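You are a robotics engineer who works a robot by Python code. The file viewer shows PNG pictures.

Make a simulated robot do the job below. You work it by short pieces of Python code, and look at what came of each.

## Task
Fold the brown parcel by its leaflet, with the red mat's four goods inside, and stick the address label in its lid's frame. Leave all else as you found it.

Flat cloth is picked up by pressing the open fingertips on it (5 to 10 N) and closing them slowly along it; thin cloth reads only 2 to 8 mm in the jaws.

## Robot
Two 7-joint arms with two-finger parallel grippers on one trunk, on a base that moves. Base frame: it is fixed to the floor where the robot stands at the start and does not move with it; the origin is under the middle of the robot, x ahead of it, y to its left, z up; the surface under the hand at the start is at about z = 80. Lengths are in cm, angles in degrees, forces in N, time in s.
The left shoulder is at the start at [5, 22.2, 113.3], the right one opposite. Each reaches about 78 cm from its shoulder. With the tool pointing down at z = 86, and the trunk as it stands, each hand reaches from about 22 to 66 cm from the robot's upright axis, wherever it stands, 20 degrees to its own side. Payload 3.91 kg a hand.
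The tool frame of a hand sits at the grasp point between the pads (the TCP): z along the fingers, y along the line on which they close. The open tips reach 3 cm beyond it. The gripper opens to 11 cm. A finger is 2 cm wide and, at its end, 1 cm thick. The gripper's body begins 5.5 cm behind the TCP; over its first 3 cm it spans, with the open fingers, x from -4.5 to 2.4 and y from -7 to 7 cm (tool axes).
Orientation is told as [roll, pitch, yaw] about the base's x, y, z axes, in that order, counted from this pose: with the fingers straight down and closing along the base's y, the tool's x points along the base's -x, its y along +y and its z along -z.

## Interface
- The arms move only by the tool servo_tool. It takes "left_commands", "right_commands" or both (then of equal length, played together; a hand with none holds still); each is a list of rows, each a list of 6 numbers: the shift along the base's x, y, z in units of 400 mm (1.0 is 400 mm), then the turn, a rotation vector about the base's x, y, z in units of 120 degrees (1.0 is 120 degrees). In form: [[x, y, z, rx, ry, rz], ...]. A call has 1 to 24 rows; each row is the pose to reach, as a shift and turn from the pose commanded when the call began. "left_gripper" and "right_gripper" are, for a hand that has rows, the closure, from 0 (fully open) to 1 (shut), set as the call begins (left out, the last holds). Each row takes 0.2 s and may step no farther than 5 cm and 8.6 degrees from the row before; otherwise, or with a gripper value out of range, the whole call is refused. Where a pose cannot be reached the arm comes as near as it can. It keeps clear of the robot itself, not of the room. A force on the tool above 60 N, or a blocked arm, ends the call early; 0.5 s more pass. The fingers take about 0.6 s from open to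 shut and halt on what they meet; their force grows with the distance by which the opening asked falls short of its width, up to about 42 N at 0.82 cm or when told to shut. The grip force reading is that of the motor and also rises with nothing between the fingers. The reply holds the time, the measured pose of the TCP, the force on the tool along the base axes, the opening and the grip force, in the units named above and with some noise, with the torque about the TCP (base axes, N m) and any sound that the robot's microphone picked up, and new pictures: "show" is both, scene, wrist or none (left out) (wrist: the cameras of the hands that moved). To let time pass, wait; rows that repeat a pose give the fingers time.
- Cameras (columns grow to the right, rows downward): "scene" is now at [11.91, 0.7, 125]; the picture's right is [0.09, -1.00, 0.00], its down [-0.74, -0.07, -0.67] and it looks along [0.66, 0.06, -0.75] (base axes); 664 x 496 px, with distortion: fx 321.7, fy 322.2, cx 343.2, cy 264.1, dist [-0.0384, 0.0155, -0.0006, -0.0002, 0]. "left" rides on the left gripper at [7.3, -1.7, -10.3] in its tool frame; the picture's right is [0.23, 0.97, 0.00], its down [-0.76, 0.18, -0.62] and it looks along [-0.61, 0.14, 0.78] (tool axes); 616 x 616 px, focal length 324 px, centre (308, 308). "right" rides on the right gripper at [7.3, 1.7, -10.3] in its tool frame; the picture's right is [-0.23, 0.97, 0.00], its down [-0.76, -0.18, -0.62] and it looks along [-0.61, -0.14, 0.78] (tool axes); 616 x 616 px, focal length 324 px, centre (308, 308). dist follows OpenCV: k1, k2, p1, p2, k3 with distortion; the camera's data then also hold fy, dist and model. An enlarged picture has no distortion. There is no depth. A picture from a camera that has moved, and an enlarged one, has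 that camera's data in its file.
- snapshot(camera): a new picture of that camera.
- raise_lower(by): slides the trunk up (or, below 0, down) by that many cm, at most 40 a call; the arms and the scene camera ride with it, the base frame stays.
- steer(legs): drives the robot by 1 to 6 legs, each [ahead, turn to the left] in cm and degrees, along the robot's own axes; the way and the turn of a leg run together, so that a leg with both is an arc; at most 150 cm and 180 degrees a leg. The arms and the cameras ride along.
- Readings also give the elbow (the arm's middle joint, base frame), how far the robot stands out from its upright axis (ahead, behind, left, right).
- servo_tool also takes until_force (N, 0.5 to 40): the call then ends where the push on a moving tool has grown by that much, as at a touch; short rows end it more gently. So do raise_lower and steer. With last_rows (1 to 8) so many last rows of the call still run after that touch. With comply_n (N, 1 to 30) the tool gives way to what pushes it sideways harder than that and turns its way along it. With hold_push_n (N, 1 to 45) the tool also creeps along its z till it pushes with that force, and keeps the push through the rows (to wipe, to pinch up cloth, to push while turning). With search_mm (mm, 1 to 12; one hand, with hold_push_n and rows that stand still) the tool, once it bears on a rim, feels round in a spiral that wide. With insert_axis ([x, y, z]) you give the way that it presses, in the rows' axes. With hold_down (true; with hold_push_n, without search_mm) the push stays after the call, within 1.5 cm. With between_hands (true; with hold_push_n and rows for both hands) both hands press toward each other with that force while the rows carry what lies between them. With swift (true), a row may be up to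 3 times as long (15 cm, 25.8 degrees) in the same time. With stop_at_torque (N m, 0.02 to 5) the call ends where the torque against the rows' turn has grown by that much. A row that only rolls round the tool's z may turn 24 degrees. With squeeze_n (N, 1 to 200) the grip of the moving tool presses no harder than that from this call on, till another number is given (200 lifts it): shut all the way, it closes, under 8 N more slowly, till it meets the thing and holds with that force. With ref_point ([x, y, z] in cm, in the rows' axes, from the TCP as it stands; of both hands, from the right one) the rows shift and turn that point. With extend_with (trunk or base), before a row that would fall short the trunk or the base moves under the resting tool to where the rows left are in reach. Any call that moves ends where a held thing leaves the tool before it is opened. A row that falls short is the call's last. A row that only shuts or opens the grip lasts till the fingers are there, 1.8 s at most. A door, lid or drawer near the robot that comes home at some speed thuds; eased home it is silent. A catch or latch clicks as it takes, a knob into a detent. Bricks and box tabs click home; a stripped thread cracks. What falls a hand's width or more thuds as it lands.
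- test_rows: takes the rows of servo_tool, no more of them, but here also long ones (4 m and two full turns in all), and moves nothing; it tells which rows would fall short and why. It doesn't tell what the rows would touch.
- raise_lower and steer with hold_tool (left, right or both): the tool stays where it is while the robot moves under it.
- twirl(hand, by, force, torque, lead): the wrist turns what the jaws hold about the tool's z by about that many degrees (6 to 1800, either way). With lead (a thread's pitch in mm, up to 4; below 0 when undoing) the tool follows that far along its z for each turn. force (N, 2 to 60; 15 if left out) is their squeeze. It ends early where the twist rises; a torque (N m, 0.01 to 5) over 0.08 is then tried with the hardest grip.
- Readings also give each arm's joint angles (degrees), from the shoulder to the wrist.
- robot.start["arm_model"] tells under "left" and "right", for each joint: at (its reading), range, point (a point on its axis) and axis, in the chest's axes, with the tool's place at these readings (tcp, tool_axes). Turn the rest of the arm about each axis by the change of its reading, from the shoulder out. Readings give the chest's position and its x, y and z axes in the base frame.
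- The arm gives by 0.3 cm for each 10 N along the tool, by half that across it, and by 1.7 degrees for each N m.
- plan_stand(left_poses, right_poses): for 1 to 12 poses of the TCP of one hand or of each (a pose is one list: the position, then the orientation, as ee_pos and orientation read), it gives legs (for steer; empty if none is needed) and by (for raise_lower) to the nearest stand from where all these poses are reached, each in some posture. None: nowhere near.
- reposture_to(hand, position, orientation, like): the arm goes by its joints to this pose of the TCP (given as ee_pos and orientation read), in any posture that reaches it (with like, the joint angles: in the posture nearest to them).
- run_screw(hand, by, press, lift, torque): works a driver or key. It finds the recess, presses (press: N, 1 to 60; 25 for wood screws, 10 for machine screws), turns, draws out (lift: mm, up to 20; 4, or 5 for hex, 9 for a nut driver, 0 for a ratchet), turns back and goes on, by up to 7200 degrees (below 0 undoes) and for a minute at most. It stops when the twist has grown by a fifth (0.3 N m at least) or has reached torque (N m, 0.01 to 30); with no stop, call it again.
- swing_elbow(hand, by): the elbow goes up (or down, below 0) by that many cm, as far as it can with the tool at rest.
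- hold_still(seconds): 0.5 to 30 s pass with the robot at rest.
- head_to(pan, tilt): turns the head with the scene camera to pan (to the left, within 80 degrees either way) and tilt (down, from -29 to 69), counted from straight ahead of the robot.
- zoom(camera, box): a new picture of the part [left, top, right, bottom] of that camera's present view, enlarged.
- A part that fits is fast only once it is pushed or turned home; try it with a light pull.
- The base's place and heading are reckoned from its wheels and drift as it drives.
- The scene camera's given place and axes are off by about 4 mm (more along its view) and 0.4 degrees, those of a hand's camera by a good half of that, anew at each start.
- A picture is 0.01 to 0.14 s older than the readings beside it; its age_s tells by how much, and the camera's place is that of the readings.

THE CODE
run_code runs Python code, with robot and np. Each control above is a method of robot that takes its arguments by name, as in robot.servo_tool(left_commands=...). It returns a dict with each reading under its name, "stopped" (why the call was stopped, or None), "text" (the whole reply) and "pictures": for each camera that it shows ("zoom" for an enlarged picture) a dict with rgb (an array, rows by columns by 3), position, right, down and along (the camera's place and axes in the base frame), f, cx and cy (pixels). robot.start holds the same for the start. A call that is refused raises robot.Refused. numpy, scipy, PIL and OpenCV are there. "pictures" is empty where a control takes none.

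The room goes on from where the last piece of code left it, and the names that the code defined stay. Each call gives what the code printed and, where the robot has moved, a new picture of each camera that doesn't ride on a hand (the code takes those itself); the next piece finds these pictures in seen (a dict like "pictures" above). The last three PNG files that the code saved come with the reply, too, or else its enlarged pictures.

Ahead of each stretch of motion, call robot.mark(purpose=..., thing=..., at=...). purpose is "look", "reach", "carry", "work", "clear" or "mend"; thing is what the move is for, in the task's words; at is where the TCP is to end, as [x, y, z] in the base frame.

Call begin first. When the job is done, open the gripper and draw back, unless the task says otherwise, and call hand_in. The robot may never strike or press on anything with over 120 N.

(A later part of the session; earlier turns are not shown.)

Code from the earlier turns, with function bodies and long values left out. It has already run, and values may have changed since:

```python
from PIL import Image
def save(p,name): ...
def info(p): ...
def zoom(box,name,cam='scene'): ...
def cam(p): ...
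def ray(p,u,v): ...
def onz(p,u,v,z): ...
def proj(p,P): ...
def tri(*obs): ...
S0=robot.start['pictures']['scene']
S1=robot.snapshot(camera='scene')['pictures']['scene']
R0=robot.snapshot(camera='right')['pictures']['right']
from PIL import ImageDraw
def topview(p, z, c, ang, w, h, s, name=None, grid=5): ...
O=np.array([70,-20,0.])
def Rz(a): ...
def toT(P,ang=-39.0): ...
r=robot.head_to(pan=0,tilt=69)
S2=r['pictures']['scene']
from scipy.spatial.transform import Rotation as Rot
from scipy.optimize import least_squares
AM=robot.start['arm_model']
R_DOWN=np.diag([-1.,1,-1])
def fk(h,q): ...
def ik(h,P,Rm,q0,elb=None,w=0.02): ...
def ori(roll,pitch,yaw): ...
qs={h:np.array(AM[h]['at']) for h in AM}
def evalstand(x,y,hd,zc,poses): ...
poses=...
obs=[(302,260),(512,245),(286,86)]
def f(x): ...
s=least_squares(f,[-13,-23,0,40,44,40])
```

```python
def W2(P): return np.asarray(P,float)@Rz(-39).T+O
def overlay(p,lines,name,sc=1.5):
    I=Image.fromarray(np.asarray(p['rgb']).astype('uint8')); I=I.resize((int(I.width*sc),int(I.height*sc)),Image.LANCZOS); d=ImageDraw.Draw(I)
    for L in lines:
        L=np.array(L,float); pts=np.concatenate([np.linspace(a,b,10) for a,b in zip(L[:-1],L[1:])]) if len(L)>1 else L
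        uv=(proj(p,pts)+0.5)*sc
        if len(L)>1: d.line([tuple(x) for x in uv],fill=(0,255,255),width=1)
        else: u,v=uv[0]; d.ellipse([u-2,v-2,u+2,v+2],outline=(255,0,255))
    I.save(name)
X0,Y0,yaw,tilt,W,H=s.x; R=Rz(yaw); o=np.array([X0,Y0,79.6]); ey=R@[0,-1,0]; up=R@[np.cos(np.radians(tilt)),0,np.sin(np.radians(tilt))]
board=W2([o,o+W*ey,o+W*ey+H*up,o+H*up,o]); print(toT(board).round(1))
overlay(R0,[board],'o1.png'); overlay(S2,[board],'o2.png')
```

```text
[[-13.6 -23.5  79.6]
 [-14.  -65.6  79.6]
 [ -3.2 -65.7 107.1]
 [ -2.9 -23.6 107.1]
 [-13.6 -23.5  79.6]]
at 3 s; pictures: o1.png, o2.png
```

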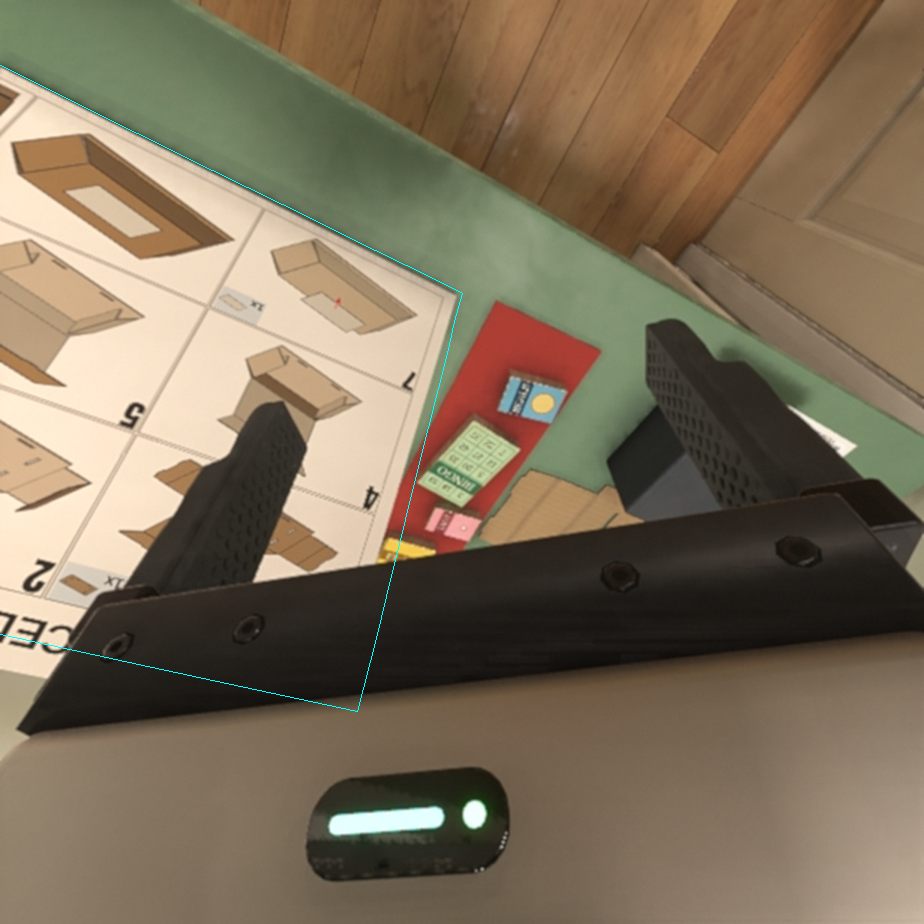

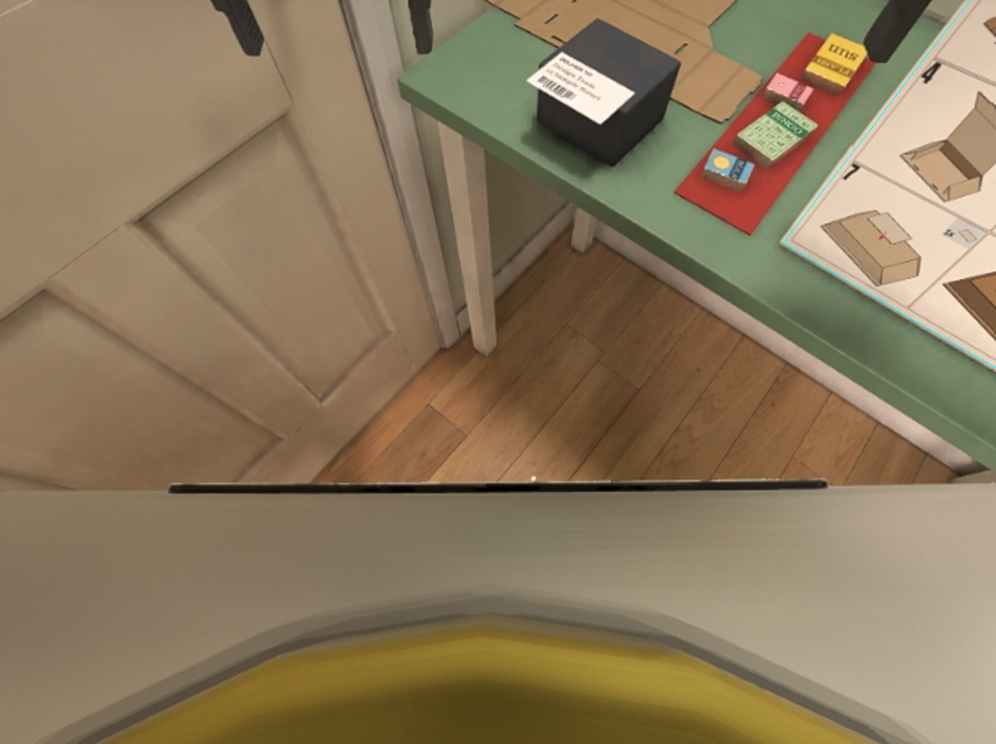

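```python
def online(p,A,B,uv):
    a=proj(p,W2(A)); b=proj(p,W2(B)); t=(b-a)/np.linalg.norm(b-a); q=np.array(uv)-a
    return [t[0]*q[1]-t[1]*q[0]]
def f(x):
    X0,Y0,yaw,tilt,W,H=x; R=Rz(yaw); o=np.array([X0,Y0,79.6]); ey=R@[0,-1,0]; up=R@[np.cos(np.radians(tilt)),0,np.sin(np.radians(tilt))]
    e=[proj(S1,W2(o))-obs[0],proj(S1,W2(o+W*ey))-obs[1],proj(S1,W2(o+H*up))-obs[2],proj(S0,W2(o))-(538,311),proj(R0,W2(o))-(305,196)]
    e.append(online(S0,o+0.3*H*up,o+0.6*H*up,(655,160)))
    e.append(online(R0,o,o+0.6*H*up,(252,375)))
    e.append(online(R0,o+H*up,o+H*up+20*ey,(10,449)))
    return np.concatenate(e)
s=least_squares(f,[-13,-23,0,60,44,30]); print(s.x.round(1),s.fun.round(1))
X0,Y0,yaw,tilt,W,H=s.x; print('top',X0+H*np.cos(np.radians(tilt)),79.6+H*np.sin(np.radians(tilt)))
for uv in [(247,148),(197,143)]:
    C,d=ray(S0,*uv); Ct=toT(C); dt=d@Rz(-39)
    for Y in (32.5,27): print(uv,(Ct+dt*(Y-Ct[1])/dt[1]).round(1))
r=robot.test_rows(left_commands=[[0.1,-0.1,-0.1,0,0,0]]); print(r)
print(robot.plan_stand(left_poses=[list(W2([5,18,82.5]))+[0,0,-39]],right_poses=[list(W2([5,-6,82.5]))+[0,0,-39],list(W2([18,-15,82.5]))+[0,0,-129]]))
```

```text
[-13.5 -23.6  -0.2  57.1  42.1  31.1] [ 1.3 -0.1 -0.  -0.6  1.5 -4.6  1.8 -0.5  1.5 -0.4  2.6 -0.5 -1.8]
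top 3.3868227090417076 105.67916055925306
(247, 148) [-29.9  32.5  94.1]
(247, 148) [-32.8  27.   97.3]
(197, 143) [-38.8  32.5  98.6]
(197, 143) [-40.8  27.  101.3]
{'stopped': None, 'text': 'every row is in reach', 'every row is in reach': '', 'pictures': {}}
{'stopped': None, 'text': 'legs: [[37.5, 0.0], [0.0, -30.0]]\nby: -10.0', 'legs': [[37.5, 0.0], [0.0, -30.0]], 'by': -10.0, 'pictures': {}}
at 3 s; pictures: scene
```

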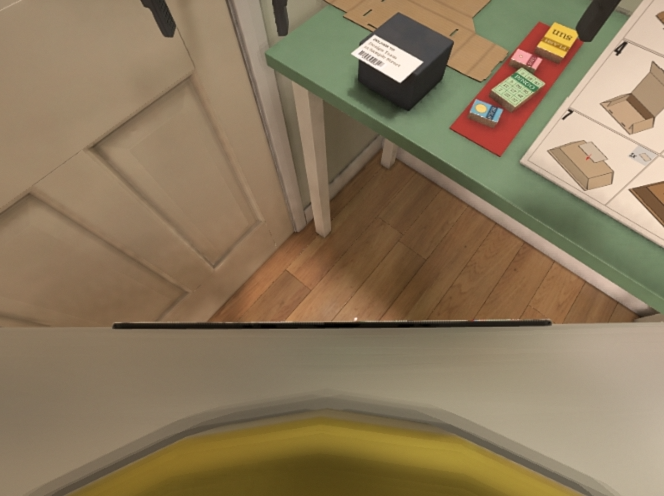

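```python
EAS=dict(X0=-14,Y0=-23.0,Xt0=-3.5,Xt1=6,zt=107.5)
def sd_box(P,lo,hi):
    d=np.maximum(np.array(lo)-P,P-np.array(hi)); return np.linalg.norm(np.maximum(d,0),axis=-1)+np.minimum(d.max(-1),0)
def sd_easel(P):
    # wedge: front face from (X0,79) to (Xt0,zt); extends back to Xt1+2; Y<Y0
    n=np.array([-(EAS['zt']-79),EAS['Xt0']-EAS['X0']]); n=n/np.linalg.norm(n)
    d1=(P[:,0]-EAS['X0'])*n[0]+(P[:,2]-79)*n[1]
    d=np.stack([np.maximum(d1,P[:,2]-EAS['zt']),P[:,1]-EAS['Y0'],P[:,0]-EAS['Xt1']],-1)
    return np.linalg.norm(np.maximum(d,0),axis=-1)+np.minimum(d.max(-1),0)
WALL=32.3; BACK=38.0; ZT=79.0
def arm_pts(h,q,C,Rb):
    p,R,pts=fk(h,q); pts=pts@Rb.T+C; p=Rb@p+C; R=Rb@R
    S=[];r=[]
    for a,b,rad in ((pts[1],pts[3],6.3),(pts[3],pts[5],5.2),(pts[5],p-R[:,2]*11,4.6)):
        for t in np.linspace(0,1,9): S.append(a+(b-a)*t); r.append(rad)
    S.append(pts[3]); r.append(6.7)
    for x in (-4.5,2.4):
        for y in (-7,0,7):
            for z in (-5.5,-10): S.append(p+R@[x,y,z]); r.append(0.1)
    S.append(p+R@[7.3,-1.7 if h=='left' else 1.7,-11]); r.append(2.8)
    return np.array(S),np.array(r)
def clear(h,q,C,Rb):
    S,r=arm_pts(h,q,C,Rb)
    return dict(wall=(WALL-S[:,1]-r).min(),handle=(sd_box(S,[-44,26,96],[-28,33,104])-r).min(),easel=(sd_easel(S)-r).min(),block=(sd_box(S,[-16.5,-2.5,79],[-3.5,13,85.5])-r).min(),table=(sd_box(S,[-21,-120,70],[38,29,79])-r).min(),back=(BACK-S[:,0]-r).min())
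def rd(d): return {k:round(float(v),1) for k,v in d.items()}
zc=113.3
post={}
for h,P,elb in (('left',[39,13,97],[25,20,-18]),('right',[39,-6,97],[25,-18,-18])):
    q,e,ea,pts=ik(h,np.array(P)-[0,0,zc],ori(0,0,0),qs[h],np.array(elb,float)); post[h]=q; print(h,q.round(0),round(e,2),round(ea,1),pts[3].round(1))
def drive(x,y,hd,legs):
    out=[]
    for a,t in legs:
        n=20
        for i in range(n):
            hd+=t/n/2; x+=a/n*np.cos(np.radians(hd)); y+=a/n*np.sin(np.radians(hd)); hd+=t/n/2; out.append((x,y,hd))
    return out
for legs in ([[14,0],[20,-15],[0,-14]],[[10,8],[25,-30],[0,-7]],[[6,10],[29,-37]]):
    path=drive(-67.3,-28.3,39.2,legs); m={}
    for x,y,hd in path:
        for h in post:
            for k,v in clear(h,post[h],np.array([x,y,zc]),Rz(hd)).items(): m[h[0]+k]=min(m.get(h[0]+k,99),v)
        B=np.array([[29,27,5],[29,-27,5],[-29,27,5],[0,27,5]])@Rz(hd).T+[x,y,0]
        m['basewall']=min(m.get('basewall',99),(30.5-B[:,1]).min()); m['leg']=min(m.get('leg',99),sd_box(B,[-18,21.5,0],[-13,26,70]).min())
    print(legs,np.round(path[-1],1),rd(m))
I=Image.fromarray(np.asarray(S0['rgb']).astype('uint8')).crop((170,110,320,220)).resize((750,550),Image.LANCZOS); I.save('h.png')
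```

```text
left [  68.   34.  -58.  114. -100.  114. -108.] 0.01 0.0 [29.  37.6 -8.7]
right [  70.   22.  -62.  108. -102.  114. -101.] 0.01 0.0 [ 32.  -31.6  -8.6]
[[14, 0], [20, -15], [0, -14]] [-39.5  -9.   10.2] {'lwall': -11.6, 'lhandle': -5.9, 'leasel': 26.3, 'lblock': 16.9, 'ltable': 19.2, 'lback': 35.6, 'rwall': 22.1, 'rhandle': 17.7, 'reasel': -9.5, 'rblock': 16.9, 'rtable': 19.0, 'rback': 28.7, 'basewall': 3.0, 'leg': -1.5}
[[10, 8], [25, -30], [0, -7]] [-39.1  -8.3  10.2] {'lwall': -10.6, 'lhandle': -5.3, 'leasel': 27.0, 'lblock': 16.9, 'ltable': 19.3, 'lback': 35.2, 'rwall': 20.8, 'rhandle': 14.5, 'reasel': -9.5, 'rblock': 16.9, 'rtable': 19.0, 'rback': 30.5, 'basewall': 4.2, 'leg': -2.2}
[[6, 10], [29, -37]] [-38.5  -9.6  12.2] {'lwall': -8.4, 'lhandle': -6.1, 'leasel': 26.9, 'lblock': 16.9, 'ltable': 19.3, 'lback': 35.1, 'rwall': 22.4, 'rhandle': 16.1, 'reasel': -9.5, 'rblock': 16.9, 'rtable': 19.0, 'rback': 31.1, 'basewall': 6.4, 'leg': -1.4}
at 3 s; pictures: h.png
```

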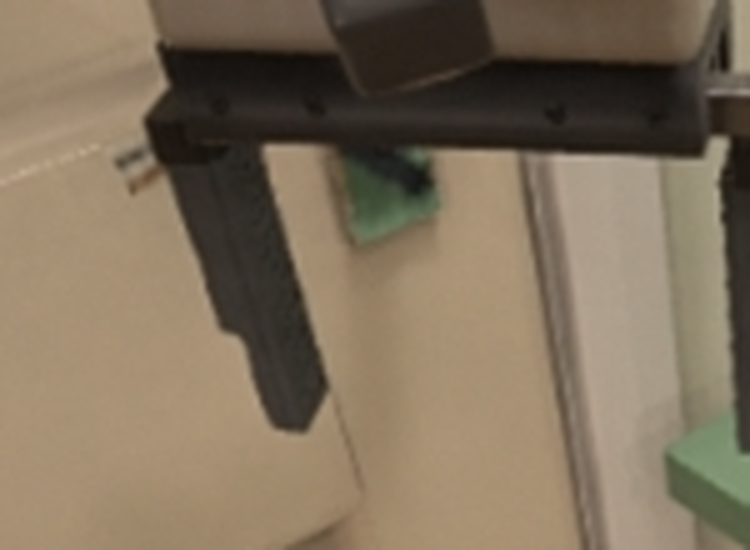

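```python
zc=122.3
post={}
for h,P,o,elb in (('left',[41,17,94],(0,-20,0),[18,16,-25]),('right',[41,-3,94],(0,-20,0),[18,-14,-25])):
    q,e,ea,pts=ik(h,np.array(P)-[0,0,zc],ori(*o),qs[h],np.array(elb,float)); post[h]=q; print(h,q.round(0),round(e,2),round(ea,1),pts[3].round(1))
def chkdrive(legs,post,zc,st=(-67.3,-28.3,39.2)):
    path=drive(*st,legs); m={}
    for x,y,hd in path:
        for h in post:
            for k,v in clear(h,post[h],np.array([x,y,zc]),Rz(hd)).items(): m[h[0]+k]=min(m.get(h[0]+k,99),v)
        B=np.array([[29,27,5],[29,-27,5],[-29,27,5],[0,27,5]])@Rz(hd).T+[x,y,0]
        m['basewall']=min(m.get('basewall',99),(30.5-B[:,1]).min()); m['leg']=min(m.get('leg',99),sd_box(B,[-18,21.5,0],[-13,26,70]).min())
    print(legs,np.round(path[-1],1),{k:v for k,v in rd(m).items() if v<12})
for legs in ([[14,0],[19,-15],[0,-14]],[[10,8],[23,-30],[0,-7]],[[6,10],[27,-42]],[[0,15],[33,-47]],[[0,20],[35,-55]]):
    chkdrive(legs,post,zc)
def swivels(h,P,o,st,zc,n=7):
    C=np.array([st[0],st[1],zc]); Rb=Rz(st[2]); Pl=Rb.T@(np.array(P)-C); Rl=Rb.T@ori(*o); sg=1 if h=='left' else -1
    sh=np.array(AM[h]['point'][1]); w=Pl-Rl[:,2]*19; ax=(w-sh)/np.linalg.norm(w-sh)
    dn=np.array([0,0,-1.])+ax*ax[2]; dn/=np.linalg.norm(dn); out=np.cross(ax,dn)*sg
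    if out[1]*sg<0: out=-out
    q=post[h]; s=[]
    for a in (-45,-25,0,25,50,75):
        e=(sh+w)/2+20*(dn*np.cos(np.radians(a))+out*np.sin(np.radians(a)))
        q,er,ea,pts=ik(h,Pl,Rl,q if a>-45 else post[h],e); c=clear(h,q,C,Rb); k=min(c,key=c.get)
        E=pts[3]-sh; aa=np.degrees(np.arctan2(E@out,E@dn))
        s.append('%d:%s%.0f%s'%(aa,k[:2],c[k],'!%.1f'%er if er>0.2 else ''))
    return ' '.join(s)
poses=[('left',(5,16,82.5),(0,0,0)),('left',(5,20,82.5),(0,0,90)),('left',(22,14,82),(0,-20,0)),('right',(5,-7,82.5),(0,0,0)),('right',(5,8,82.5),(0,0,0)),('right',(19,-15,82.5),(0,0,-90)),('right',(1,-15,82.5),(0,0,-90)),('right',(5,6,82.5),(0,0,-90)),('right',(25,-6,82),(0,-20,0))]
for st in [(-40,-8,0),(-40,-8,10),(-40,-10,20)]:
    print(st)
    for h,P,o in poses: print('  ',h,P,o,swivels(h,P,o,st,zc))
```

```text
left [  17.   19.  -23.  122. -163.  111. -148.] 0.0 0.0 [ 15.1  31.  -26.7]
right [  33.    9.  -50.  110. -163.  111. -125.] 0.0 0.0 [ 22.3 -25.3 -24.1]
[[14, 0], [19, -15], [0, -14]] [-40.3  -9.5  10.2] {'lwall': 0.6, 'lhandle': -5.6, 'reasel': -4.2, 'basewall': 3.5, 'leg': -1.0}
[[10, 8], [23, -30], [0, -7]] [-40.8  -9.3  10.2] {'lwall': 0.9, 'lhandle': -5.4, 'reasel': -2.0, 'basewall': 5.2, 'leg': -0.9}
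[[6, 10], [27, -42]] [-39.7 -11.6   7.2] {'lwall': 4.3, 'lhandle': -2.0, 'lblock': 11.0, 'ltable': 11.6, 'reasel': -0.1, 'basewall': 8.6, 'leg': 1.9}
[[0, 15], [33, -47]] [-39.7 -11.9   7.2] {'lwall': 4.6, 'lhandle': -1.6, 'lblock': 10.9, 'ltable': 11.6, 'reasel': -0.1, 'basewall': 9.1, 'leg': 2.2}
[[0, 20], [35, -55]] [-38.6 -10.6   4.2] {'lwall': 3.5, 'lhandle': -2.8, 'lblock': 9.4, 'ltable': 10.6, 'reasel': -0.6, 'basewall': 7.7, 'leg': 1.0}
(-40, -8, 0)
   left (5, 16, 82.5) (0, 0, 0) 18:ha1 18:ha1 18:ha1 25:ha-1 50:wa-4 75:wa-8
   left (5, 20, 82.5) (0, 0, 90) 18:ha-0 18:ha-0 18:ha-0 24:ha-2 49:wa-5 74:wa-9
   left (22, 14, 82) (0, -20, 0) 22:ha7 22:ha7 22:ha7 25:ha7 49:wa4 74:wa2
   right (5, -7, 82.5) (0, 0, 0) 18:ea-0 18:ea-0 18:ea-0 25:ea-1 50:ea-4 75:ea-5
   right (5, 8, 82.5) (0, 0, 0) 70:ea3!1.6 70:ea3!1.6 70:ea3!1.6 70:ea3!1.6 70:ea3!1.6 70:ea3!1.6
   right (19, -15, 82.5) (0, 0, -90) -52:ea-2!0.8 -38:ea-2!0.8 -27:ea-2!0.8 -16:ea-2!0.8 12:ea-2!0.8 77:ea-2!0.8
   right (1, -15, 82.5) (0, 0, -90) 18:ea-3 18:ea-3 18:ea-3 25:ea-4 50:ea-6 74:ea-6
   right (5, 6, 82.5) (0, 0, -90) 69:bl3!0.5 69:bl3!0.5 69:bl3!0.5 70:bl3!0.5 70:bl3!0.5 71:bl3!0.5
   right (25, -6, 82) (0, -20, 0) 5:ea2!3.4 6:ea2!3.4 7:ea2!3.4 10:ea2!3.4 12:ea2!3.4 14:ea2!3.4
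(-40, -8, 10)
   left (5, 16, 82.5) (0, 0, 0) 18:ha1 18:ha1 18:ha1 25:ha-1 50:wa-2 75:wa-6
   left (5, 20, 82.5) (0, 0, 90) 18:ha-1 18:ha-1 18:ha-1 24:ha-2 49:wa-4 74:wa-7
   left (22, 14, 82) (0, -20, 0) 88:ta7 85:ta7 82:ta7 80:ta7 82:ta7 87:ta7
   right (5, -7, 82.5) (0, 0, 0) 18:ea-1 18:ea-1 18:ea-1 25:ea-2 50:ea-5 75:ea-6
   right (5, 8, 82.5) (0, 0, 0) 18:ea5 18:ea5 18:ea5 25:ea4 50:ea1 75:ea1
   right (19, -15, 82.5) (0, 0, -90) 18:ea-6 18:ea-6 18:ea-6 24:ea-6 49:ea-7 75:ea-6
   right (1, -15, 82.5) (0, 0, -90) 18:ea-3 18:ea-3 18:ea-4 25:ea-4 50:ea-6 74:ea-7
   right (5, 6, 82.5) (0, 0, -90) 18:bl3 18:bl3 18:bl3 25:ea2 49:ea-1 74:ea-2
   right (25, -6, 82) (0, -20, 0) -42:ea0!0.4 -33:ea0!0.4 -30:ea0!0.4 -24:ea0!0.4 16:ea-0!0.4 86:ea-0!0.4
(-40, -10, 20)
   left (5, 16, 82.5) (0, 0, 0) 25:ha1 25:ha1 25:ha1 25:ha1 50:ha-1 74:wa-1
   left (5, 20, 82.5) (0, 0, 90) 18:ha1 18:ha1 18:ha1 24:ha-0 49:ha-2 74:wa-3
   left (22, 14, 82) (0, -20, 0) 82:ta8!3.3 81:ta8!3.3 81:ta8!3.3 82:ta8!3.3 82:ta8!3.3 82:ta8!3.3
   right (5, -7, 82.5) (0, 0, 0) 18:ea-3 18:ea-3 18:ea-3 25:ea-4 50:ea-7 75:ea-7
   right (5, 8, 82.5) (0, 0, 0) 18:ea2 18:ea2 18:ea2 25:ea1 50:ea-2 74:ea-2
   right (19, -15, 82.5) (0, 0, -90) 18:ea-7 18:ea-7 18:ea-7 25:ea-7 50:ea-9 74:ea-6
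   right (1, -15, 82.5) (0, 0, -90) 19:ea-4 19:ea-4 19:ea-4 24:ea-5 50:ea-7 75:ea-8
   right (5, 6, 82.5) (0, 0, -90) 18:ea0 18:ea0 18:ea0 25:ea-1 50:ea-4 75:ea-4
   right (25, -6, 82) (0, -20, 0) 32:ea-6 32:ea-6 32:ea-6 32:ea-6 50:ea-7 75:ea-5
at 3 s; pictures: none, as the robot has not moved
```

```python
post={}
for h,P,o,elb,q0 in (('left',[41,17,92],(0,-10,0),[18,17,-25],[20,0,0,110,0,-100,20]),('right',[41,-3,92],(0,-10,0),[18,-12,-25],[20,-10,-10,110,0,-100,20])):
    q,e,ea,pts=ik(h,np.array(P)-[0,0,zc],ori(*o),np.array(q0,float),np.array(elb,float)); post[h]=q; print(h,q.round(0),round(e,2),round(ea,1),pts[3].round(1))
for legs in ([[10,8],[23,-30],[0,-7]],[[6,10],[27,-42]],[[0,20],[35,-55]],[[0,25],[36,-60]]):
    chkdrive(legs,post,zc)
for zc_ in (117,122):
  for st in [(-38,-8,0),(-38,-8,8)]:
    print(st,zc_)
    for h,P,o in poses: print('  ',h,P,o,swivels(h,P,o,st,zc_))
```

```text
left [  22.   21.  -27.  114.   26. -114.   35.] 0.01 0.0 [ 17.2  31.9 -25.4]
right [  15.  -22.  -20.  103.  -21. -114.   14.] 0.0 0.0 [ 13.8 -10.4 -26. ]
[[10, 8], [23, -30], [0, -7]] [-40.8  -9.3  10.2] {'lwall': -0.6, 'lhandle': -6.9, 'lblock': 11.4, 'rhandle': 11.8, 'reasel': 9.3, 'rblock': 11.4, 'rtable': 11.0, 'basewall': 5.2, 'leg': -0.9}
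[[6, 10], [27, -42]] [-39.7 -11.6   7.2] {'lwall': 2.9, 'lhandle': -3.4, 'lblock': 11.1, 'reasel': 5.7, 'rblock': 11.4, 'rtable': 11.0, 'basewall': 8.6, 'leg': 1.9}
[[0, 20], [35, -55]] [-38.6 -10.6   4.2] {'lwall': 2.1, 'lhandle': -4.2, 'lblock': 9.8, 'ltable': 11.4, 'reasel': 4.8, 'rblock': 11.4, 'rtable': 10.9, 'basewall': 7.7, 'leg': 1.0}
[[0, 25], [36, -60]] [-38.9  -9.    4.2] {'lwall': 0.4, 'lhandle': -5.9, 'lblock': 10.9, 'ltable': 11.4, 'rhandle': 10.4, 'reasel': 6.4, 'rblock': 11.4, 'rtable': 11.0, 'basewall': 5.9, 'leg': 0.2}
(-38, -8, 0) 117
   left (5, 16, 82.5) (0, 0, 0) 25:ha-0 25:ha-0 25:ha-0 25:ha-0 50:wa-5 75:wa-10
   left (5, 20, 82.5) (0, 0, 90) 24:ha-1 24:ha-1 24:ha-1 25:ha-1 50:wa-7 75:wa-11
   left (22, 14, 82) (0, -20, 0) -44:bl7 -24:bl4 0:bl3 25:ha4 49:wa1 74:wa-2
   right (5, -7, 82.5) (0, 0, 0) -10:ea4 -10:ea4 0:ea1 25:ea-4 50:ea-6 75:ea-7
   right (5, 8, 82.5) (0, 0, 0) 65:ea0 65:ea0 65:ea0 66:ea0 69:ea0 74:ea0
   right (19, -15, 82.5) (0, 0, -90) -26:ea-2 -24:ea-2 0:ea-4 25:ea-6 49:ea-8 74:ea-7
   right (1, -15, 82.5) (0, 0, -90) -20:ea2!0.6 -20:ea2!0.6 -20:ea2!0.6 -20:ea2!0.6 -20:ea2!0.6 -20:ea2!0.6
   right (5, 6, 82.5) (0, 0, -90) 31:ea1 31:ea1 31:ea1 31:ea1 49:ea-1 74:ea-2
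   right (25, -6, 82) (0, -20, 0) 17:ea-1!0.6 18:ea-1!0.6 18:ea-1!0.6 18:ea-1!0.6 32:ea-1!0.6 57:ea-1!0.6
(-38, -8, 8) 117
   left (5, 16, 82.5) (0, 0, 0) 15:ha1 15:ha1 15:ha1 25:ha-1 50:wa-5 74:wa-8
   left (5, 20, 82.5) (0, 0, 90) 14:ha1 14:ha1 14:ha0 24:ha-2 49:wa-6 74:wa-10
   left (22, 14, 82) (0, -20, 0) -37:ta7 -24:bl7 0:bl6 25:ha4 49:wa3 74:wa1
   right (5, -7, 82.5) (0, 0, 0) -17:ea5 -17:ea5 -14:ea4 -14:ea4 -14:ea4 -14:ea4
   right (5, 8, 82.5) (0, 0, 0) 11:ea3 11:ea3 11:ea3 25:ea1 49:ea-2 74:ea-3
   right (19, -15, 82.5) (0, 0, -90) -35:ea1 -24:ea-1 0:ea-6 25:ea-8 50:ea-10 75:ea-8
   right (1, -15, 82.5) (0, 0, -90) -23:ea2!0.9 -23:ea2!0.9 -23:ea2!0.9 -23:ea2!0.9 -23:ea2!0.9 -23:ea2!0.9
   right (5, 6, 82.5) (0, 0, -90) 4:bl3 4:bl3 4:bl3 25:ea-1 49:ea-4 74:ea-5
   right (25, -6, 82) (0, -20, 0) -24:ea1 -24:ea1 0:ea-2 25:ea-5 50:ea-7 74:ea-8
(-38, -8, 0) 122
   left (5, 16, 82.5) (0, 0, 0) -33:bl5 -24:bl5 0:bl4 25:ha-0 50:wa-4 74:wa-9
   left (5, 20, 82.5) (0, 0, 90) -37:bl5 -25:bl4 0:bl4 24:ha-1 49:wa-6 74:wa-10
   left (22, 14, 82) (0, -20, 0) -44:ta7 -24:ta7 0:ta7 25:ha6 49:wa2 74:wa-0
   right (5, -7, 82.5) (0, 0, 0) -13:ea5 -13:ea5 0:ea2 25:ea-2 50:ea-4 75:ea-5
   right (5, 8, 82.5) (0, 0, 0) 69:ea2!0.8 68:ea2!0.8 68:ea2!0.8 69:ea2!0.8 69:ea2!0.8 70:ea2!0.8
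   right (19, -15, 82.5) (0, 0, -90) -38:ea-1 -24:ea-2 0:ea-4 24:ea-5 49:ea-6 74:ea-5
   right (1, -15, 82.5) (0, 0, -90) -23:ea2 -23:ea2 0:ea-1 25:ea-4 50:ea-6 74:ea-7
   right (5, 6, 82.5) (0, 0, -90) 42:ea2 42:ea2 42:ea2 42:ea2 49:ea2 74:ea1
   right (25, -6, 82) (0, -20, 0) 10:ea0!1.9 10:ea0!1.9 10:ea0!1.9 11:ea0!1.9 11:ea0!1.9 12:ea0!1.9
(-38, -8, 8) 122
   left (5, 16, 82.5) (0, 0, 0) -30:bl5 -24:bl5 0:ha5 25:ha-1 49:wa-4 74:wa-7
   left (5, 20, 82.5) (0, 0, 90) -34:bl5 -25:bl5 0:ha4 24:ha-2 49:wa-5 74:wa-9
   left (22, 14, 82) (0, -20, 0) -44:ta7 -24:ta7 0:ta7 25:ha7 49:wa5 74:wa3
   right (5, -7, 82.5) (0, 0, 0) -20:ea6 -20:ea6 0:ea2 25:ea-3 50:ea-6 75:ea-7
   right (5, 8, 82.5) (0, 0, 0) 12:ea4 12:ea4 12:ea4 25:ea3 49:ea-0 74:ea-1
   right (19, -15, 82.5) (0, 0, -90) -41:ea2 -24:ea-1 0:ea-4 24:ea-6 50:ea-8 74:ea-6
   right (1, -15, 82.5) (0, 0, -90) -25:ea2 -25:ea2 0:ea-1 24:ea-4 49:ea-7 75:ea-7
   right (5, 6, 82.5) (0, 0, -90) 2:bl3 2:bl3 2:bl3 25:ea1 50:ea-2 74:ea-3
   right (25, -6, 82) (0, -20, 0) -37:ea2 -24:ea1 0:ea-1 25:ea-3 49:ea-4 74:ea-4
at 3 s; pictures: none, as the robot has not moved
```

```python
def oriT(pitch=0,roll=0,yaw=0):
    # yaw about the tool first, then pitch about Y, then roll about X (all in the table frame)
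    return Rot.from_euler('x',roll,degrees=True).as_matrix()@Rot.from_euler('y',pitch,degrees=True).as_matrix()@Rz(yaw)@R_DOWN
def ik_sw(h,Pl,Rl,a):
    # analytic-ish: returns list of (q) for both wrist branches at swivel a
    sg=1 if h=='left' else -1
    sh=np.array(AM[h]['point'][1]); w=Pl-Rl[:,2]*19; D=np.linalg.norm(w-sh); ax=(w-sh)/D
    if D>58.4: return []
    L1,L2=29.8,28.9; x=(L1**2-L2**2+D*D)/(2*D); rr=np.sqrt(L1**2-x*x)
    dn=np.array([0,0,-1.])+ax*ax[2]; dn/=np.linalg.norm(dn); out=np.cross(ax,dn)
    if out[1]*sg<0: out=-out
    E=sh+ax*x+rr*(dn*np.cos(np.radians(a))+out*np.sin(np.radians(a)))
    res=[]
    for q0 in ([40,10,-a,80,-150,90,-130],[40,10,-a,80,20,-90,30]):
        q,e,ea,pts=ik(h,Pl,Rl,np.array(q0,float),E,w=0.05)
        if e<0.15 and ea<0.5 and np.linalg.norm(pts[3]-E)<1.5: res.append(q)
    return res
def swv(h,P,Rm,st,zc,angs=(-25,0,25,50,75,100)):
    C=np.array([st[0],st[1],zc]); Rb=Rz(st[2]); s=[]
    for a in angs:
        res=ik_sw(h,Rb.T@(np.array(P)-C),Rb.T@Rm,a)
        if not res: s.append('%d:--'%a); continue
        c=clear(h,res[0],C,Rb); c.pop('block'); k=min(c,key=c.get)
        s.append('%d:%s%.0f%s'%(a,k[:2],c[k],''.join(sorted(set('A' if q[5]>0 else 'B' for q in res)))))
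    return '  '.join(s)
poses=[('left',(5,16,82.5),oriT(-20)),('left',(5,21,82.5),oriT(-20,15)),('right',(5,-7,82.5),oriT(-20)),('right',(5,4,82.5),oriT(-20)),('right',(19,-15,82.5),oriT(0,-15,-90)),('right',(1,-15,82.5),oriT(0,-15,-90)),('right',(5,-3,82.5),oriT(0,0,-90))]
for zc_ in (118,):
  for st in [(-44,-10,0),(-44,-13,10),(-42,-13,0)]:
    print(st,zc_)
    for h,P,o in poses: print('  ',h,P,swv(h,P,o,st,zc_))
```

```text
(-44, -10, 0) 118
   left (5, 16, 82.5) -25:ta7B  0:ta7B  25:ha-1AB  50:ha-7AB  75:wa-8AB  100:wa-9AB
   left (5, 21, 82.5) -25:wa6B  0:wa6B  25:ha-1B  50:ha-7AB  75:wa-8AB  100:wa-9AB
   right (5, -7, 82.5) -25:--  0:ea5B  25:ea1B  50:ea-1AB  75:ea-2AB  100:ea-2AB
   right (5, 4, 82.5) -25:--  0:--  25:ea5B  50:ea4AB  75:ea3AB  100:ea3AB
   right (19, -15, 82.5) -25:--  0:--  25:--  50:--  75:--  100:--
   right (1, -15, 82.5) -25:--  0:ea2B  25:ea-2A  50:ea-4A  75:ea-5A  100:ea-4A
   right (5, -3, 82.5) -25:--  0:ea4B  25:ea2AB  50:ea0AB  75:ea-1AB  100:ea-0AB
(-44, -13, 10) 118
   left (5, 16, 82.5) -25:ta8B  0:ta8B  25:ha0AB  50:ha-7AB  75:wa-5AB  100:wa-6AB
   left (5, 21, 82.5) -25:wa6B  0:wa6B  25:ha0B  50:ha-7AB  75:ha-5AB  100:wa-6AB
   right (5, -7, 82.5) -25:--  0:ea3B  25:ea-1B  50:ea-3AB  75:ea-4AB  100:ea-4AB
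   right (5, 4, 82.5) -25:--  0:--  25:ea3B  50:ea0AB  75:ea-1AB  100:ea-0AB
   right (19, -15, 82.5) -25:--  0:--  25:--  50:--  75:--  100:--
   right (1, -15, 82.5) -25:--  0:--  25:--  50:ea-5A  75:ea-6A  100:ea-5A
   right (5, -3, 82.5) -25:--  0:ea3B  25:ea-0AB  50:ea-3AB  75:ea-4AB  100:ea-3AB
(-42, -13, 0) 118
   left (5, 16, 82.5) -25:ta6B  0:ta6B  25:ha1AB  50:ha-6AB  75:wa-7AB  100:wa-8AB
   left (5, 21, 82.5) -25:wa6B  0:wa6B  25:ha1B  50:ha-7AB  75:wa-7AB  100:wa-8AB
   right (5, -7, 82.5) -25:--  0:ea4B  25:ea-0B  50:ea-2AB  75:ea-3AB  100:ea-3AB
   right (5, 4, 82.5) -25:--  0:--  25:--  50:--  75:--  100:--
   right (19, -15, 82.5) -25:--  0:--  25:--  50:--  75:--  100:--
   right (1, -15, 82.5) -25:--  0:--  25:--  50:ea-5A  75:ea-5A  100:ea-5A
   right (5, -3, 82.5) -25:--  0:--  25:ea1AB  50:ea-1AB  75:ea-2AB  100:ea-1AB
at 3 s; pictures: none, as the robot has not moved
```

```python
def eul(Rm): return Rot.from_matrix(Rm@R_DOWN.T).as_euler('xyz',degrees=True)
ready={}
for zc_ in (113.3,122.3):
  for h,P,a in (('left',[43,15,zc_-31],-10),('right',[43,-7,zc_-31],5)):
    Rl=oriT(-25); res=[q for q in ik_sw(h,np.array(P)-[0,0,zc_],Rl,a) if q[5]<0]
    if not res: print(h,'none'); continue
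    q=res[0]; ready[h]=q; print(h,zc_,q.round(0),fk(h,q)[2][3].round(1))
    m={};dev=0;low=999; p0=fk(h,qs[h])[0]; p1=fk(h,q)[0]
    for t in np.linspace(0,1,30):
        qq=qs[h]+(q-qs[h])*t; p=fk(h,qq)[0]; u=(p1-p0)/np.linalg.norm(p1-p0); dev=max(dev,np.linalg.norm(np.cross(p-p0,u))); low=min(low,p[2]-p1[2])
        for k,v in clear(h,qq,np.array([-67.3,-28.3,zc_]),Rz(39.2)).items(): m[k]=min(m.get(k,99),v)
    print('   dev',round(dev,1),'low',round(low,1),rd(m)); print([fk(h,qs[h]+(q-qs[h])*t)[0].round(0).tolist() for t in (0,.25,.5,.75,1)])
for legs in ([[10,8],[20,-30],[0,-12]],[[6,10],[26,-45]],[[0,20],[33,-55]],[[0,25],[34,-60]]):
    chkdrive(legs,ready,122.3)
```

```text
left 113.3 [   7.  -10.   -8.  118.  -12. -100.    2.] [ 10.4  16.6 -28.8]
   dev 24.6 low 0.0 {'wall': 6.1, 'handle': 7.4, 'easel': 28.8, 'block': 19.3, 'table': 19.3, 'back': 62.7}
[[45.0, 12.0, -10.0], [38.0, -11.0, -3.0], [45.0, -8.0, 12.0], [57.0, 8.0, -3.0], [43.0, 15.0, -31.0]]
right 113.3 [  14.   -2.  -29.  111.   -8. -103.   27.] [ 13.8 -20.  -28.4]
   dev 32.2 low 0.0 {'wall': 28.1, 'handle': 21.8, 'easel': 8.6, 'block': 10.7, 'table': 8.7, 'back': 49.2}
[[39.0, -28.0, -6.0], [41.0, -3.0, -4.0], [47.0, 2.0, 7.0], [57.0, -6.0, -6.0], [43.0, -7.0, -31.0]]
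left 122.3 [   7.  -10.   -8.  118.  -12. -100.    2.] [ 10.4  16.6 -28.8]
   dev 24.6 low 0.0 {'wall': 6.1, 'handle': 7.7, 'easel': 31.4, 'block': 24.4, 'table': 25.3, 'back': 62.7}
[[45.0, 12.0, -10.0], [38.0, -11.0, -3.0], [45.0, -8.0, 12.0], [57.0, 8.0, -3.0], [43.0, 15.0, -31.0]]
right 122.3 [  14.   -2.  -29.  111.   -8. -103.   27.] [ 13.8 -20.  -28.4]
   dev 32.2 low 0.0 {'wall': 28.1, 'handle': 22.7, 'easel': 11.7, 'block': 16.7, 'table': 16.0, 'back': 49.2}
[[39.0, -28.0, -6.0], [41.0, -3.0, -4.0], [47.0, 2.0, 7.0], [57.0, -6.0, -6.0], [43.0, -7.0, -31.0]]
[[10, 8], [20, -30], [0, -12]] [-43.3 -10.9   5.2] {'lwall': 4.6, 'lhandle': -1.7, 'lblock': 9.7, 'reasel': 1.4, 'rblock': 9.7, 'rtable': 8.5, 'basewall': 6.6, 'leg': 1.5}
[[6, 10], [26, -45]] [-40.4 -12.7   4.2] {'lwall': 7.0, 'lhandle': 0.7, 'lblock': 9.4, 'ltable': 11.1, 'reasel': -1.1, 'rblock': 9.7, 'rtable': 8.7, 'basewall': 9.5, 'leg': 3.5}
[[0, 20], [33, -55]] [-40.3 -11.6   4.2] {'lwall': 6.1, 'lhandle': -0.2, 'lblock': 9.3, 'ltable': 11.0, 'reasel': 0.0, 'rblock': 9.7, 'rtable': 8.7, 'basewall': 8.5, 'leg': 2.5}
[[0, 25], [34, -60]] [-40.4 -10.    4.2] {'lwall': 4.1, 'lhandle': -2.2, 'lblock': 9.4, 'ltable': 11.1, 'reasel': 1.6, 'rblock': 9.7, 'rtable': 8.8, 'basewall': 6.8, 'leg': 1.3}
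at 3 s; pictures: none, as the robot has not moved
```

```python
zc_=122.3
def simjoint(h,qa,qb,st,zc_):
    m={};dev=0;p0=fk(h,qa)[0]; p1=fk(h,qb)[0]; L=np.linalg.norm(p1-p0); u=(p1-p0)/max(L,1e-6); ys=[];low=0
    for t in np.linspace(0,1,30):
        qq=qa+(qb-qa)*t; p=fk(h,qq)[0]; s_=np.clip((p-p0)@u,0,L); dev=max(dev,np.linalg.norm(p-p0-s_*u)); ys.append(p[1]); low=min(low,p[2]-min(p0[2],p1[2]))
        for k,v in clear(h,qq,np.array([st[0],st[1],zc_]),Rz(st[2])).items(): m[k]=min(m.get(k,99),v)
    return 'dev %.1f low %.1f y %.0f..%.0f'%(dev,low,min(ys),max(ys)),{k:v for k,v in rd(m).items() if v<12}
for h,ys in (('left',(14,)),('right',(-8,))):
  for y in ys:
    for x,z,pit in ((54,104,-60),(56,108,-70),(56,112,-80),(52,100,-50),(54,116,-85)):
        for a in (-10,5):
            res=[q for q in ik_sw(h,np.array([x,y,z])-[0,0,zc_],oriT(pit),a) if q[5]<0]
            if res: print(h,x,y,z,pit,a,res[0].round(0),fk(h,res[0])[2][3].round(0),simjoint(h,qs[h],res[0],(-67.3,-28.3,39.2),zc_))
```

```text
left 54 14 104 -60 -10 [ 17. -13.  -8. 115. -15. -73.   2.] [ 15.  15. -27.] ('dev 33.1 low 0.0 y -14..14', {'wall': 6.1, 'handle': 7.6})
left 54 14 104 -60 5 [ 19.  -1. -16. 115. -11. -76.  15.] [ 17.  21. -27.] ('dev 30.1 low 0.0 y -12..14', {'wall': 6.1, 'handle': 7.6})
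left 56 14 108 -70 -10 [ 19. -13.  -8. 115. -16. -65.   1.] [ 16.  15. -27.] ('dev 33.6 low 0.0 y -14..14', {'wall': 6.1, 'handle': 7.3})
left 56 14 108 -70 5 [ 22.  -1. -16. 115. -13. -68.  15.] [ 18.  21. -27.] ('dev 30.5 low 0.0 y -12..14', {'wall': 6.1, 'handle': 7.3})
left 56 14 112 -80 -10 [ 19. -13.  -8. 117. -16. -57.   1.] [ 16.  15. -27.] ('dev 33.9 low 0.0 y -14..14', {'wall': 6.1, 'handle': 9.0})
left 56 14 112 -80 5 [ 22.  -1. -16. 117. -16. -61.  16.] [ 18.  21. -27.] ('dev 30.8 low 0.0 y -12..14', {'wall': 6.1, 'handle': 9.0})
left 52 14 100 -50 -10 [ 15. -12.  -8. 115. -15. -81.   2.] [ 14.  16. -27.] ('dev 32.5 low 0.0 y -14..14', {'wall': 6.1, 'handle': 6.6})
left 52 14 100 -50 5 [ 18.  -0. -16. 115.  -9. -84.  15.] [ 16.  22. -28.] ('dev 29.6 low 0.0 y -12..14', {'wall': 6.1, 'handle': 6.6})
left 54 14 116 -85 -10 [ 19. -14. -10. 123. -17. -58.   0.] [ 16.  15. -27.] ('dev 35.1 low -0.5 y -14..14', {'wall': 6.1})
left 54 14 116 -85 5 [ 22.  -1. -17. 123. -18. -62.  15.] [ 18.  21. -27.] ('dev 32.0 low -0.7 y -13..14', {'wall': 6.1})
right 54 -8 104 -60 -10 [ 18. -16. -17. 111. -24. -73.  10.] [ 15. -13. -27.] ('dev 33.1 low 0.0 y -28..5', {'easel': 11.8})
right 54 -8 104 -60 5 [ 22.  -5. -25. 111. -19. -77.  22.] [ 18. -19. -27.] ('dev 30.6 low 0.0 y -28..4', {'easel': 11.7})
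right 56 -8 108 -70 -10 [ 20. -17. -16. 110. -26. -64.  10.] [ 16. -13. -26.] ('dev 32.0 low 0.0 y -28..6', {'easel': 11.9})
right 56 -8 108 -70 5 [ 24.  -6. -24. 110. -22. -69.  22.] [ 19. -19. -26.] ('dev 29.3 low 0.0 y -28..4', {'easel': 11.8})
right 56 -8 112 -80 -10 [ 19. -17. -17. 112. -28. -56.  10.] [ 16. -13. -26.] ('dev 30.4 low 0.0 y -28..6', {'easel': 11.9})
right 56 -8 112 -80 5 [ 24.  -6. -25. 112. -27. -62.  23.] [ 19. -18. -26.] ('dev 27.5 low 0.0 y -28..5', {'easel': 11.8})
right 52 -8 100 -50 -10 [ 16. -16. -17. 110. -22. -80.  10.] [ 15. -14. -27.] ('dev 33.9 low 0.0 y -28..5', {'easel': 11.8})
right 52 -8 100 -50 5 [ 20.  -4. -25. 110. -16. -84.  22.] [ 17. -19. -27.] ('dev 31.6 low 0.0 y -28..4', {'easel': 11.7})
right 54 -8 116 -85 -10 [ 19. -18. -19. 118. -29. -57.   8.] [ 16. -12. -26.] ('dev 28.7 low -0.9 y -28..7', {'easel': 11.9})
right 54 -8 116 -85 5 [ 24.  -6. -26. 118. -29. -63.  22.] [ 19. -18. -26.] ('dev 25.9 low -0.9 y -28..6', {'easel': 11.8})
at 3 s; pictures: none, as the robot has not moved
```

```python
LAST={'r':robot.start}
def eR(o): return ori(*o)
def state(r=None):
    r=r or LAST['r']; return r
CMD={h:(np.array(robot.start[h+'_ee_pos'],float),eR(robot.start[h+'_orientation'])) for h in ('left','right')}
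def sync(r,hands=('left','right')):
    LAST['r']=r
    for h in hands: CMD[h]=(np.array(r[h+'_ee_pos'],float),eR(r[h+'_orientation']))
def rows_from(h,poses):
    p0,R0_=CMD[h]
    return [list((np.asarray(p)-p0)/40.0)+list(np.degrees(Rot.from_matrix(R@R0_.T).as_rotvec())/120.0) for p,R in poses]
def lin(a,b,n,ease=True):
    (p0,Ra),(p1,Rb_)=a,b; rv=Rot.from_matrix(Rb_@Ra.T).as_rotvec(); out=[]
    for i in range(1,n+1):
        t=i/n
        if ease: t=0.5*t+0.5*(t*t*(3-2*t))
        out.append((np.asarray(p0)+(np.asarray(p1)-np.asarray(p0))*t,Rot.from_rotvec(rv*t).as_matrix()@Ra))
    return out
robot.mark(purpose='reach',thing='brown parcel (arms ready for the narrow corner)',at=[53,10,103])
r=robot.raise_lower(by=9); sync(r); print(r['chest position'],r['left_ee_pos'],r['right_ee_pos'])
L=rows_from('left',lin(CMD['left'],([53,10,103],oriT(-65)),11)); R_=rows_from('right',lin(CMD['right'],([53,-16,103],oriT(-65)),11))
print(robot.test_rows(left_commands=L,right_commands=R_)['text'])
r=robot.servo_tool(left_commands=L,right_commands=R_); sync(r); print(r['text'])
```

```text
[-0.0, 0.03, 121.97] [45.03, 11.85, 112.44] [38.89, -28.36, 116.06]
right hand would fall short: row 11 (row 11: joint 3, 5 at its end (1 is at the shoulder); short by 0.7 cm and 2.0 degrees; another posture of the arm reaches the last pose; with extend_with the robot looks for a place from which the rows are in reach)
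t: 8.8
left_ee_pos: [53.1, 10.03, 103.21]
left_orientation: [0.2, -65.0, -0.1]
left_wrist_force: [0.5, 0.9, -0.1]
left_moment: [-0.02, 0.01, -0.02]
left_gripper_width: 11.02
left_grasp_force: 0.0
left_joint angles: [101.5, 27.0, -125.3, 114.9, -163.3, 73.8, -62.5]
left_elbow: [31.69, 34.14, 126.31]
right_ee_pos: [52.69, -16.16, 103.54]
right_orientation: [-0.4, -63.1, 0.0]
right_wrist_force: [0.5, -1.3, -0.3]
right_moment: [-0.01, -0.02, -0.02]
right_gripper_width: 11.0
right_grasp_force: 0.0
right_joint angles: [118.5, 26.5, -146.4, 119.8, -163.7, 62.6, -47.5]
right_elbow: [29.2, -34.5, 133.77]
right hand out of reach, approached as far as the arm can: row 11 (row 11: joint 3, 5 at its end (1 is at the shoulder); short by 0.7 cm and 2.0 degrees)
left joints allow a turn about the tool's z of: [130.0, -230.0]
right joints allow a turn about the tool's z of: [230.0, -120.0]
trunk travel left (down, up): [-46.5, 1.7]
robot x, y, heading: [-0.16, 0.35, 0.2]
stands out: [56.2, 29.3, 41.2, 41.5]
chest position: [-0.03, 0.03, 122.0]
chest axes: [[1.0, 0.0, 0.0001], [0.0, 1.0, 0.0001], [-0.0001, -0.0001, 1.0]]
head pan, tilt: [0.0, 68.7]
at 9 s; pictures: scene
```

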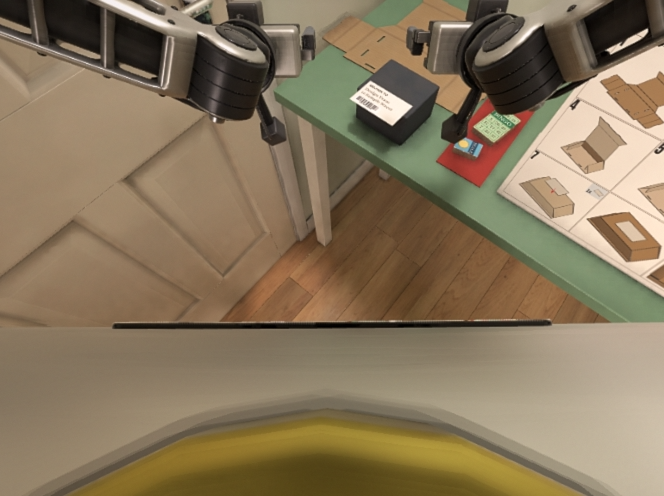

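```python
def Q(h): return np.array(LAST['r'][h+'_joint angles'],float)
zc_=122.0
for h,y in (('left',14),('right',-8)):
    print(h,Q(h),fk(h,Q(h))[0]+[0,0,zc_])
    for x,z,pit in ((53,103,-65),(56,108,-70),(52,100,-50),(46,93,-30),(58,104,-80),(60,100,-80)):
        for a in (-10,10):
            res=[q for q in ik_sw(h,np.array([x,y,z])-[0,0,zc_],oriT(pit),a) if q[5]<0]
            if res: print(h,x,y,z,pit,a,res[0].round(0),fk(h,res[0])[2][3].round(0),simjoint(h,Q(h),res[0],(-67.3,-28.3,39.2),zc_))
    for a in (125,100,75,50,25,0):
        print(a,[q.round(0).tolist() for q in ik_sw(h,CMD[h][0]-[0,0,zc_],CMD[h][1],a)])
```

```text
left [ 101.5   27.  -125.3  114.9 -163.3   73.8  -62.5] [ 53.04165008  10.02803717 103.15474066]
left 53 14 103 -65 -10 [ 11. -12.  -9. 118. -16. -65.   3.] [ 13.  16. -28.] ('dev 45.1 low -5.0 y -20..14', {'wall': 7.1, 'handle': 8.2})
left 53 14 103 -65 10 [ 16.   5. -20. 118. -13. -70.  21.] [ 15.  24. -28.] ('dev 39.9 low -5.6 y -18..14', {'wall': 7.1, 'handle': 8.2})
left 56 14 108 -70 -10 [ 19. -13.  -8. 115. -16. -65.   1.] [ 17.  15. -27.] ('dev 46.2 low -4.3 y -21..14', {'wall': 7.1, 'handle': 7.3})
left 56 14 108 -70 10 [ 23.   3. -19. 115. -12. -69.  19.] [ 18.  23. -27.] ('dev 40.7 low -5.0 y -18..14', {'wall': 7.1, 'handle': 7.3})
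left 52 14 100 -50 -10 [ 15. -12.  -8. 115. -15. -82.   2.] [ 15.  16. -27.] ('dev 45.3 low -1.4 y -20..14', {'wall': 7.1, 'handle': 6.6})
left 52 14 100 -50 10 [ 19.   4. -19. 115.  -7. -85.  19.] [ 17.  23. -27.] ('dev 39.9 low -2.3 y -18..14', {'wall': 7.1, 'handle': 6.6})
left 46 14 93 -30 -10 [ 11. -11.  -9. 115. -14. -97.   3.] [ 12.  16. -28.] ('dev 44.2 low 0.0 y -20..14', {'wall': 7.1, 'handle': 7.8})
left 46 14 93 -30 10 [ 15.   5. -20. 115.  -1. -99.  20.] [ 14.  24. -28.] ('dev 39.0 low 0.0 y -18..14', {'wall': 7.1, 'handle': 8.0})
left 58 14 104 -80 -10 [ 13. -11.  -7. 107. -17. -41.   5.] [ 14.  16. -28.] ('dev 42.6 low -4.9 y -21..14', {'wall': 7.1, 'handle': 5.0})
left 58 14 104 -80 10 [ 17.   4. -19. 107. -21. -47.  27.] [ 15.  24. -28.] ('dev 37.2 low -5.7 y -18..14', {'wall': 7.1, 'handle': 5.0})
left 60 14 100 -80 -10 [ 14. -11.  -6.  97. -18. -33.   8.] [ 14.  16. -28.] ('dev 40.1 low -1.6 y -21..14', {'wall': 7.1, 'handle': 3.2})
left 60 14 100 -80 10 [ 17.   4. -19.  97. -25. -38.  32.] [ 16.  23. -28.] ('dev 34.7 low -2.6 y -18..14', {'wall': 7.1, 'handle': 3.2})
125 [[108.0, 22.0, -133.0, 115.0, -161.0, 71.0, -55.0], [108.0, 22.0, -133.0, 115.0, 19.0, -71.0, 125.0]]
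100 [[88.0, 33.0, -109.0, 115.0, 12.0, -77.0, 103.0]]
75 [[63.0, 35.0, -81.0, 115.0, 3.0, -80.0, 82.0]]
50 [[40.0, 27.0, -55.0, 115.0, -6.0, -79.0, 60.0]]
25 [[25.0, 12.0, -36.0, 115.0, -15.0, -75.0, 39.0]]
0 [[15.0, -6.0, -21.0, 115.0, -21.0, -69.0, 17.0]]
right [ 118.5   26.5 -146.4  119.8 -163.7   62.6  -47.5] [ 52.65876571 -16.15177231 103.54250669]
right 53 -8 103 -65 -10 [ 12. -15. -19. 113. -26. -65.  12.] [ 13. -14. -28.] ('dev 47.6 low -7.6 y -16..22', {})
right 53 -8 103 -65 10 [ 19.   0. -29. 113. -21. -72.  28.] [ 16. -21. -28.] ('dev 41.9 low -7.8 y -16..20', {})
right 56 -8 108 -70 -10 [ 20. -17. -16. 110. -26. -64.   9.] [ 16. -13. -26.] ('dev 48.4 low -7.1 y -16..22', {})
right 56 -8 108 -70 10 [ 26.  -2. -27. 110. -21. -71.  26.] [ 20. -20. -26.] ('dev 42.8 low -7.4 y -16..20', {})
right 52 -8 100 -50 -10 [ 16. -16. -17. 110. -23. -81.  10.] [ 15. -14. -27.] ('dev 48.6 low -3.9 y -16..22', {})
right 52 -8 100 -50 10 [ 22.  -1. -28. 110. -13. -86.  26.] [ 18. -21. -27.] ('dev 42.6 low -4.4 y -16..20', {})
right 46 -8 93 -30 -10 [ 12. -14. -18. 110. -19. -96.  11.] [ 13. -14. -28.] ('dev 48.7 low 0.0 y -16..21', {})
right 46 -8 93 -30 10 [  18.    1.  -29.  110.   -5. -100.   28.] [ 16. -22. -28.] ('dev 42.7 low 0.0 y -16..19', {})
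right 58 -8 104 -80 -10 [ 15. -14. -15. 102. -31. -42.  18.] [ 14. -14. -27.] ('dev 47.8 low -7.5 y -16..23', {})
right 58 -8 104 -80 10 [ 20.   0. -28. 102. -32. -50.  36.] [ 17. -21. -27.] ('dev 42.2 low -8.0 y -16..21', {})
right 60 -8 100 -80 -10 [ 15. -14. -14.  93. -34. -34.  23.] [ 15. -15. -27.] ('dev 47.8 low -3.5 y -16..24', {'block': 10.6})
right 60 -8 100 -80 10 [ 20.  -0. -27.  93. -36. -42.  43.] [ 17. -21. -27.] ('dev 42.0 low -4.3 y -16..21', {'block': 10.6})
125 [[112.0, 34.0, -137.0, 120.0, 16.0, -65.0, 122.0]]
100 [[89.0, 46.0, -109.0, 120.0, 12.0, -71.0, 99.0]]
75 [[58.0, 46.0, -74.0, 120.0, 7.0, -74.0, 77.0]]
50 [[34.0, 35.0, -44.0, 120.0, 1.0, -76.0, 54.0]]
25 [[20.0, 17.0, -25.0, 120.0, -6.0, -75.0, 31.0]]
0 [[14.0, -3.0, -11.0, 120.0, -11.0, -72.0, 9.0]]
at 9 s; pictures: none, as the robot has not moved
```

```python
def snap(c,name=None):
    p=robot.snapshot(camera=c)['pictures'][c]
    if name: save(p,name)
    return p
R1=snap('right','r.png'); L1=snap('left','l.png'); S3=snap('scene')
print(info(R1)); print(toT(R1['position']),toT(L1['position']))
zH=zoom([130,0,290,120],'z.png')
```

```text
{'position': [40.23, -14.4, 101.65], 'right': [0.1078, 0.974, 0.1995], 'down': [-0.2129, -0.1733, 0.9615], 'along': [0.9711, -0.1462, 0.1887], 'f': 323.7, 'cx': 308.0, 'cy': 308.0, 'age_s': 0.043}
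[-26.65982946 -14.38285066 101.65      ] [-40.53275462   3.46384225 100.92      ]
at 9 s; pictures: r.png, l.png, z.png
```

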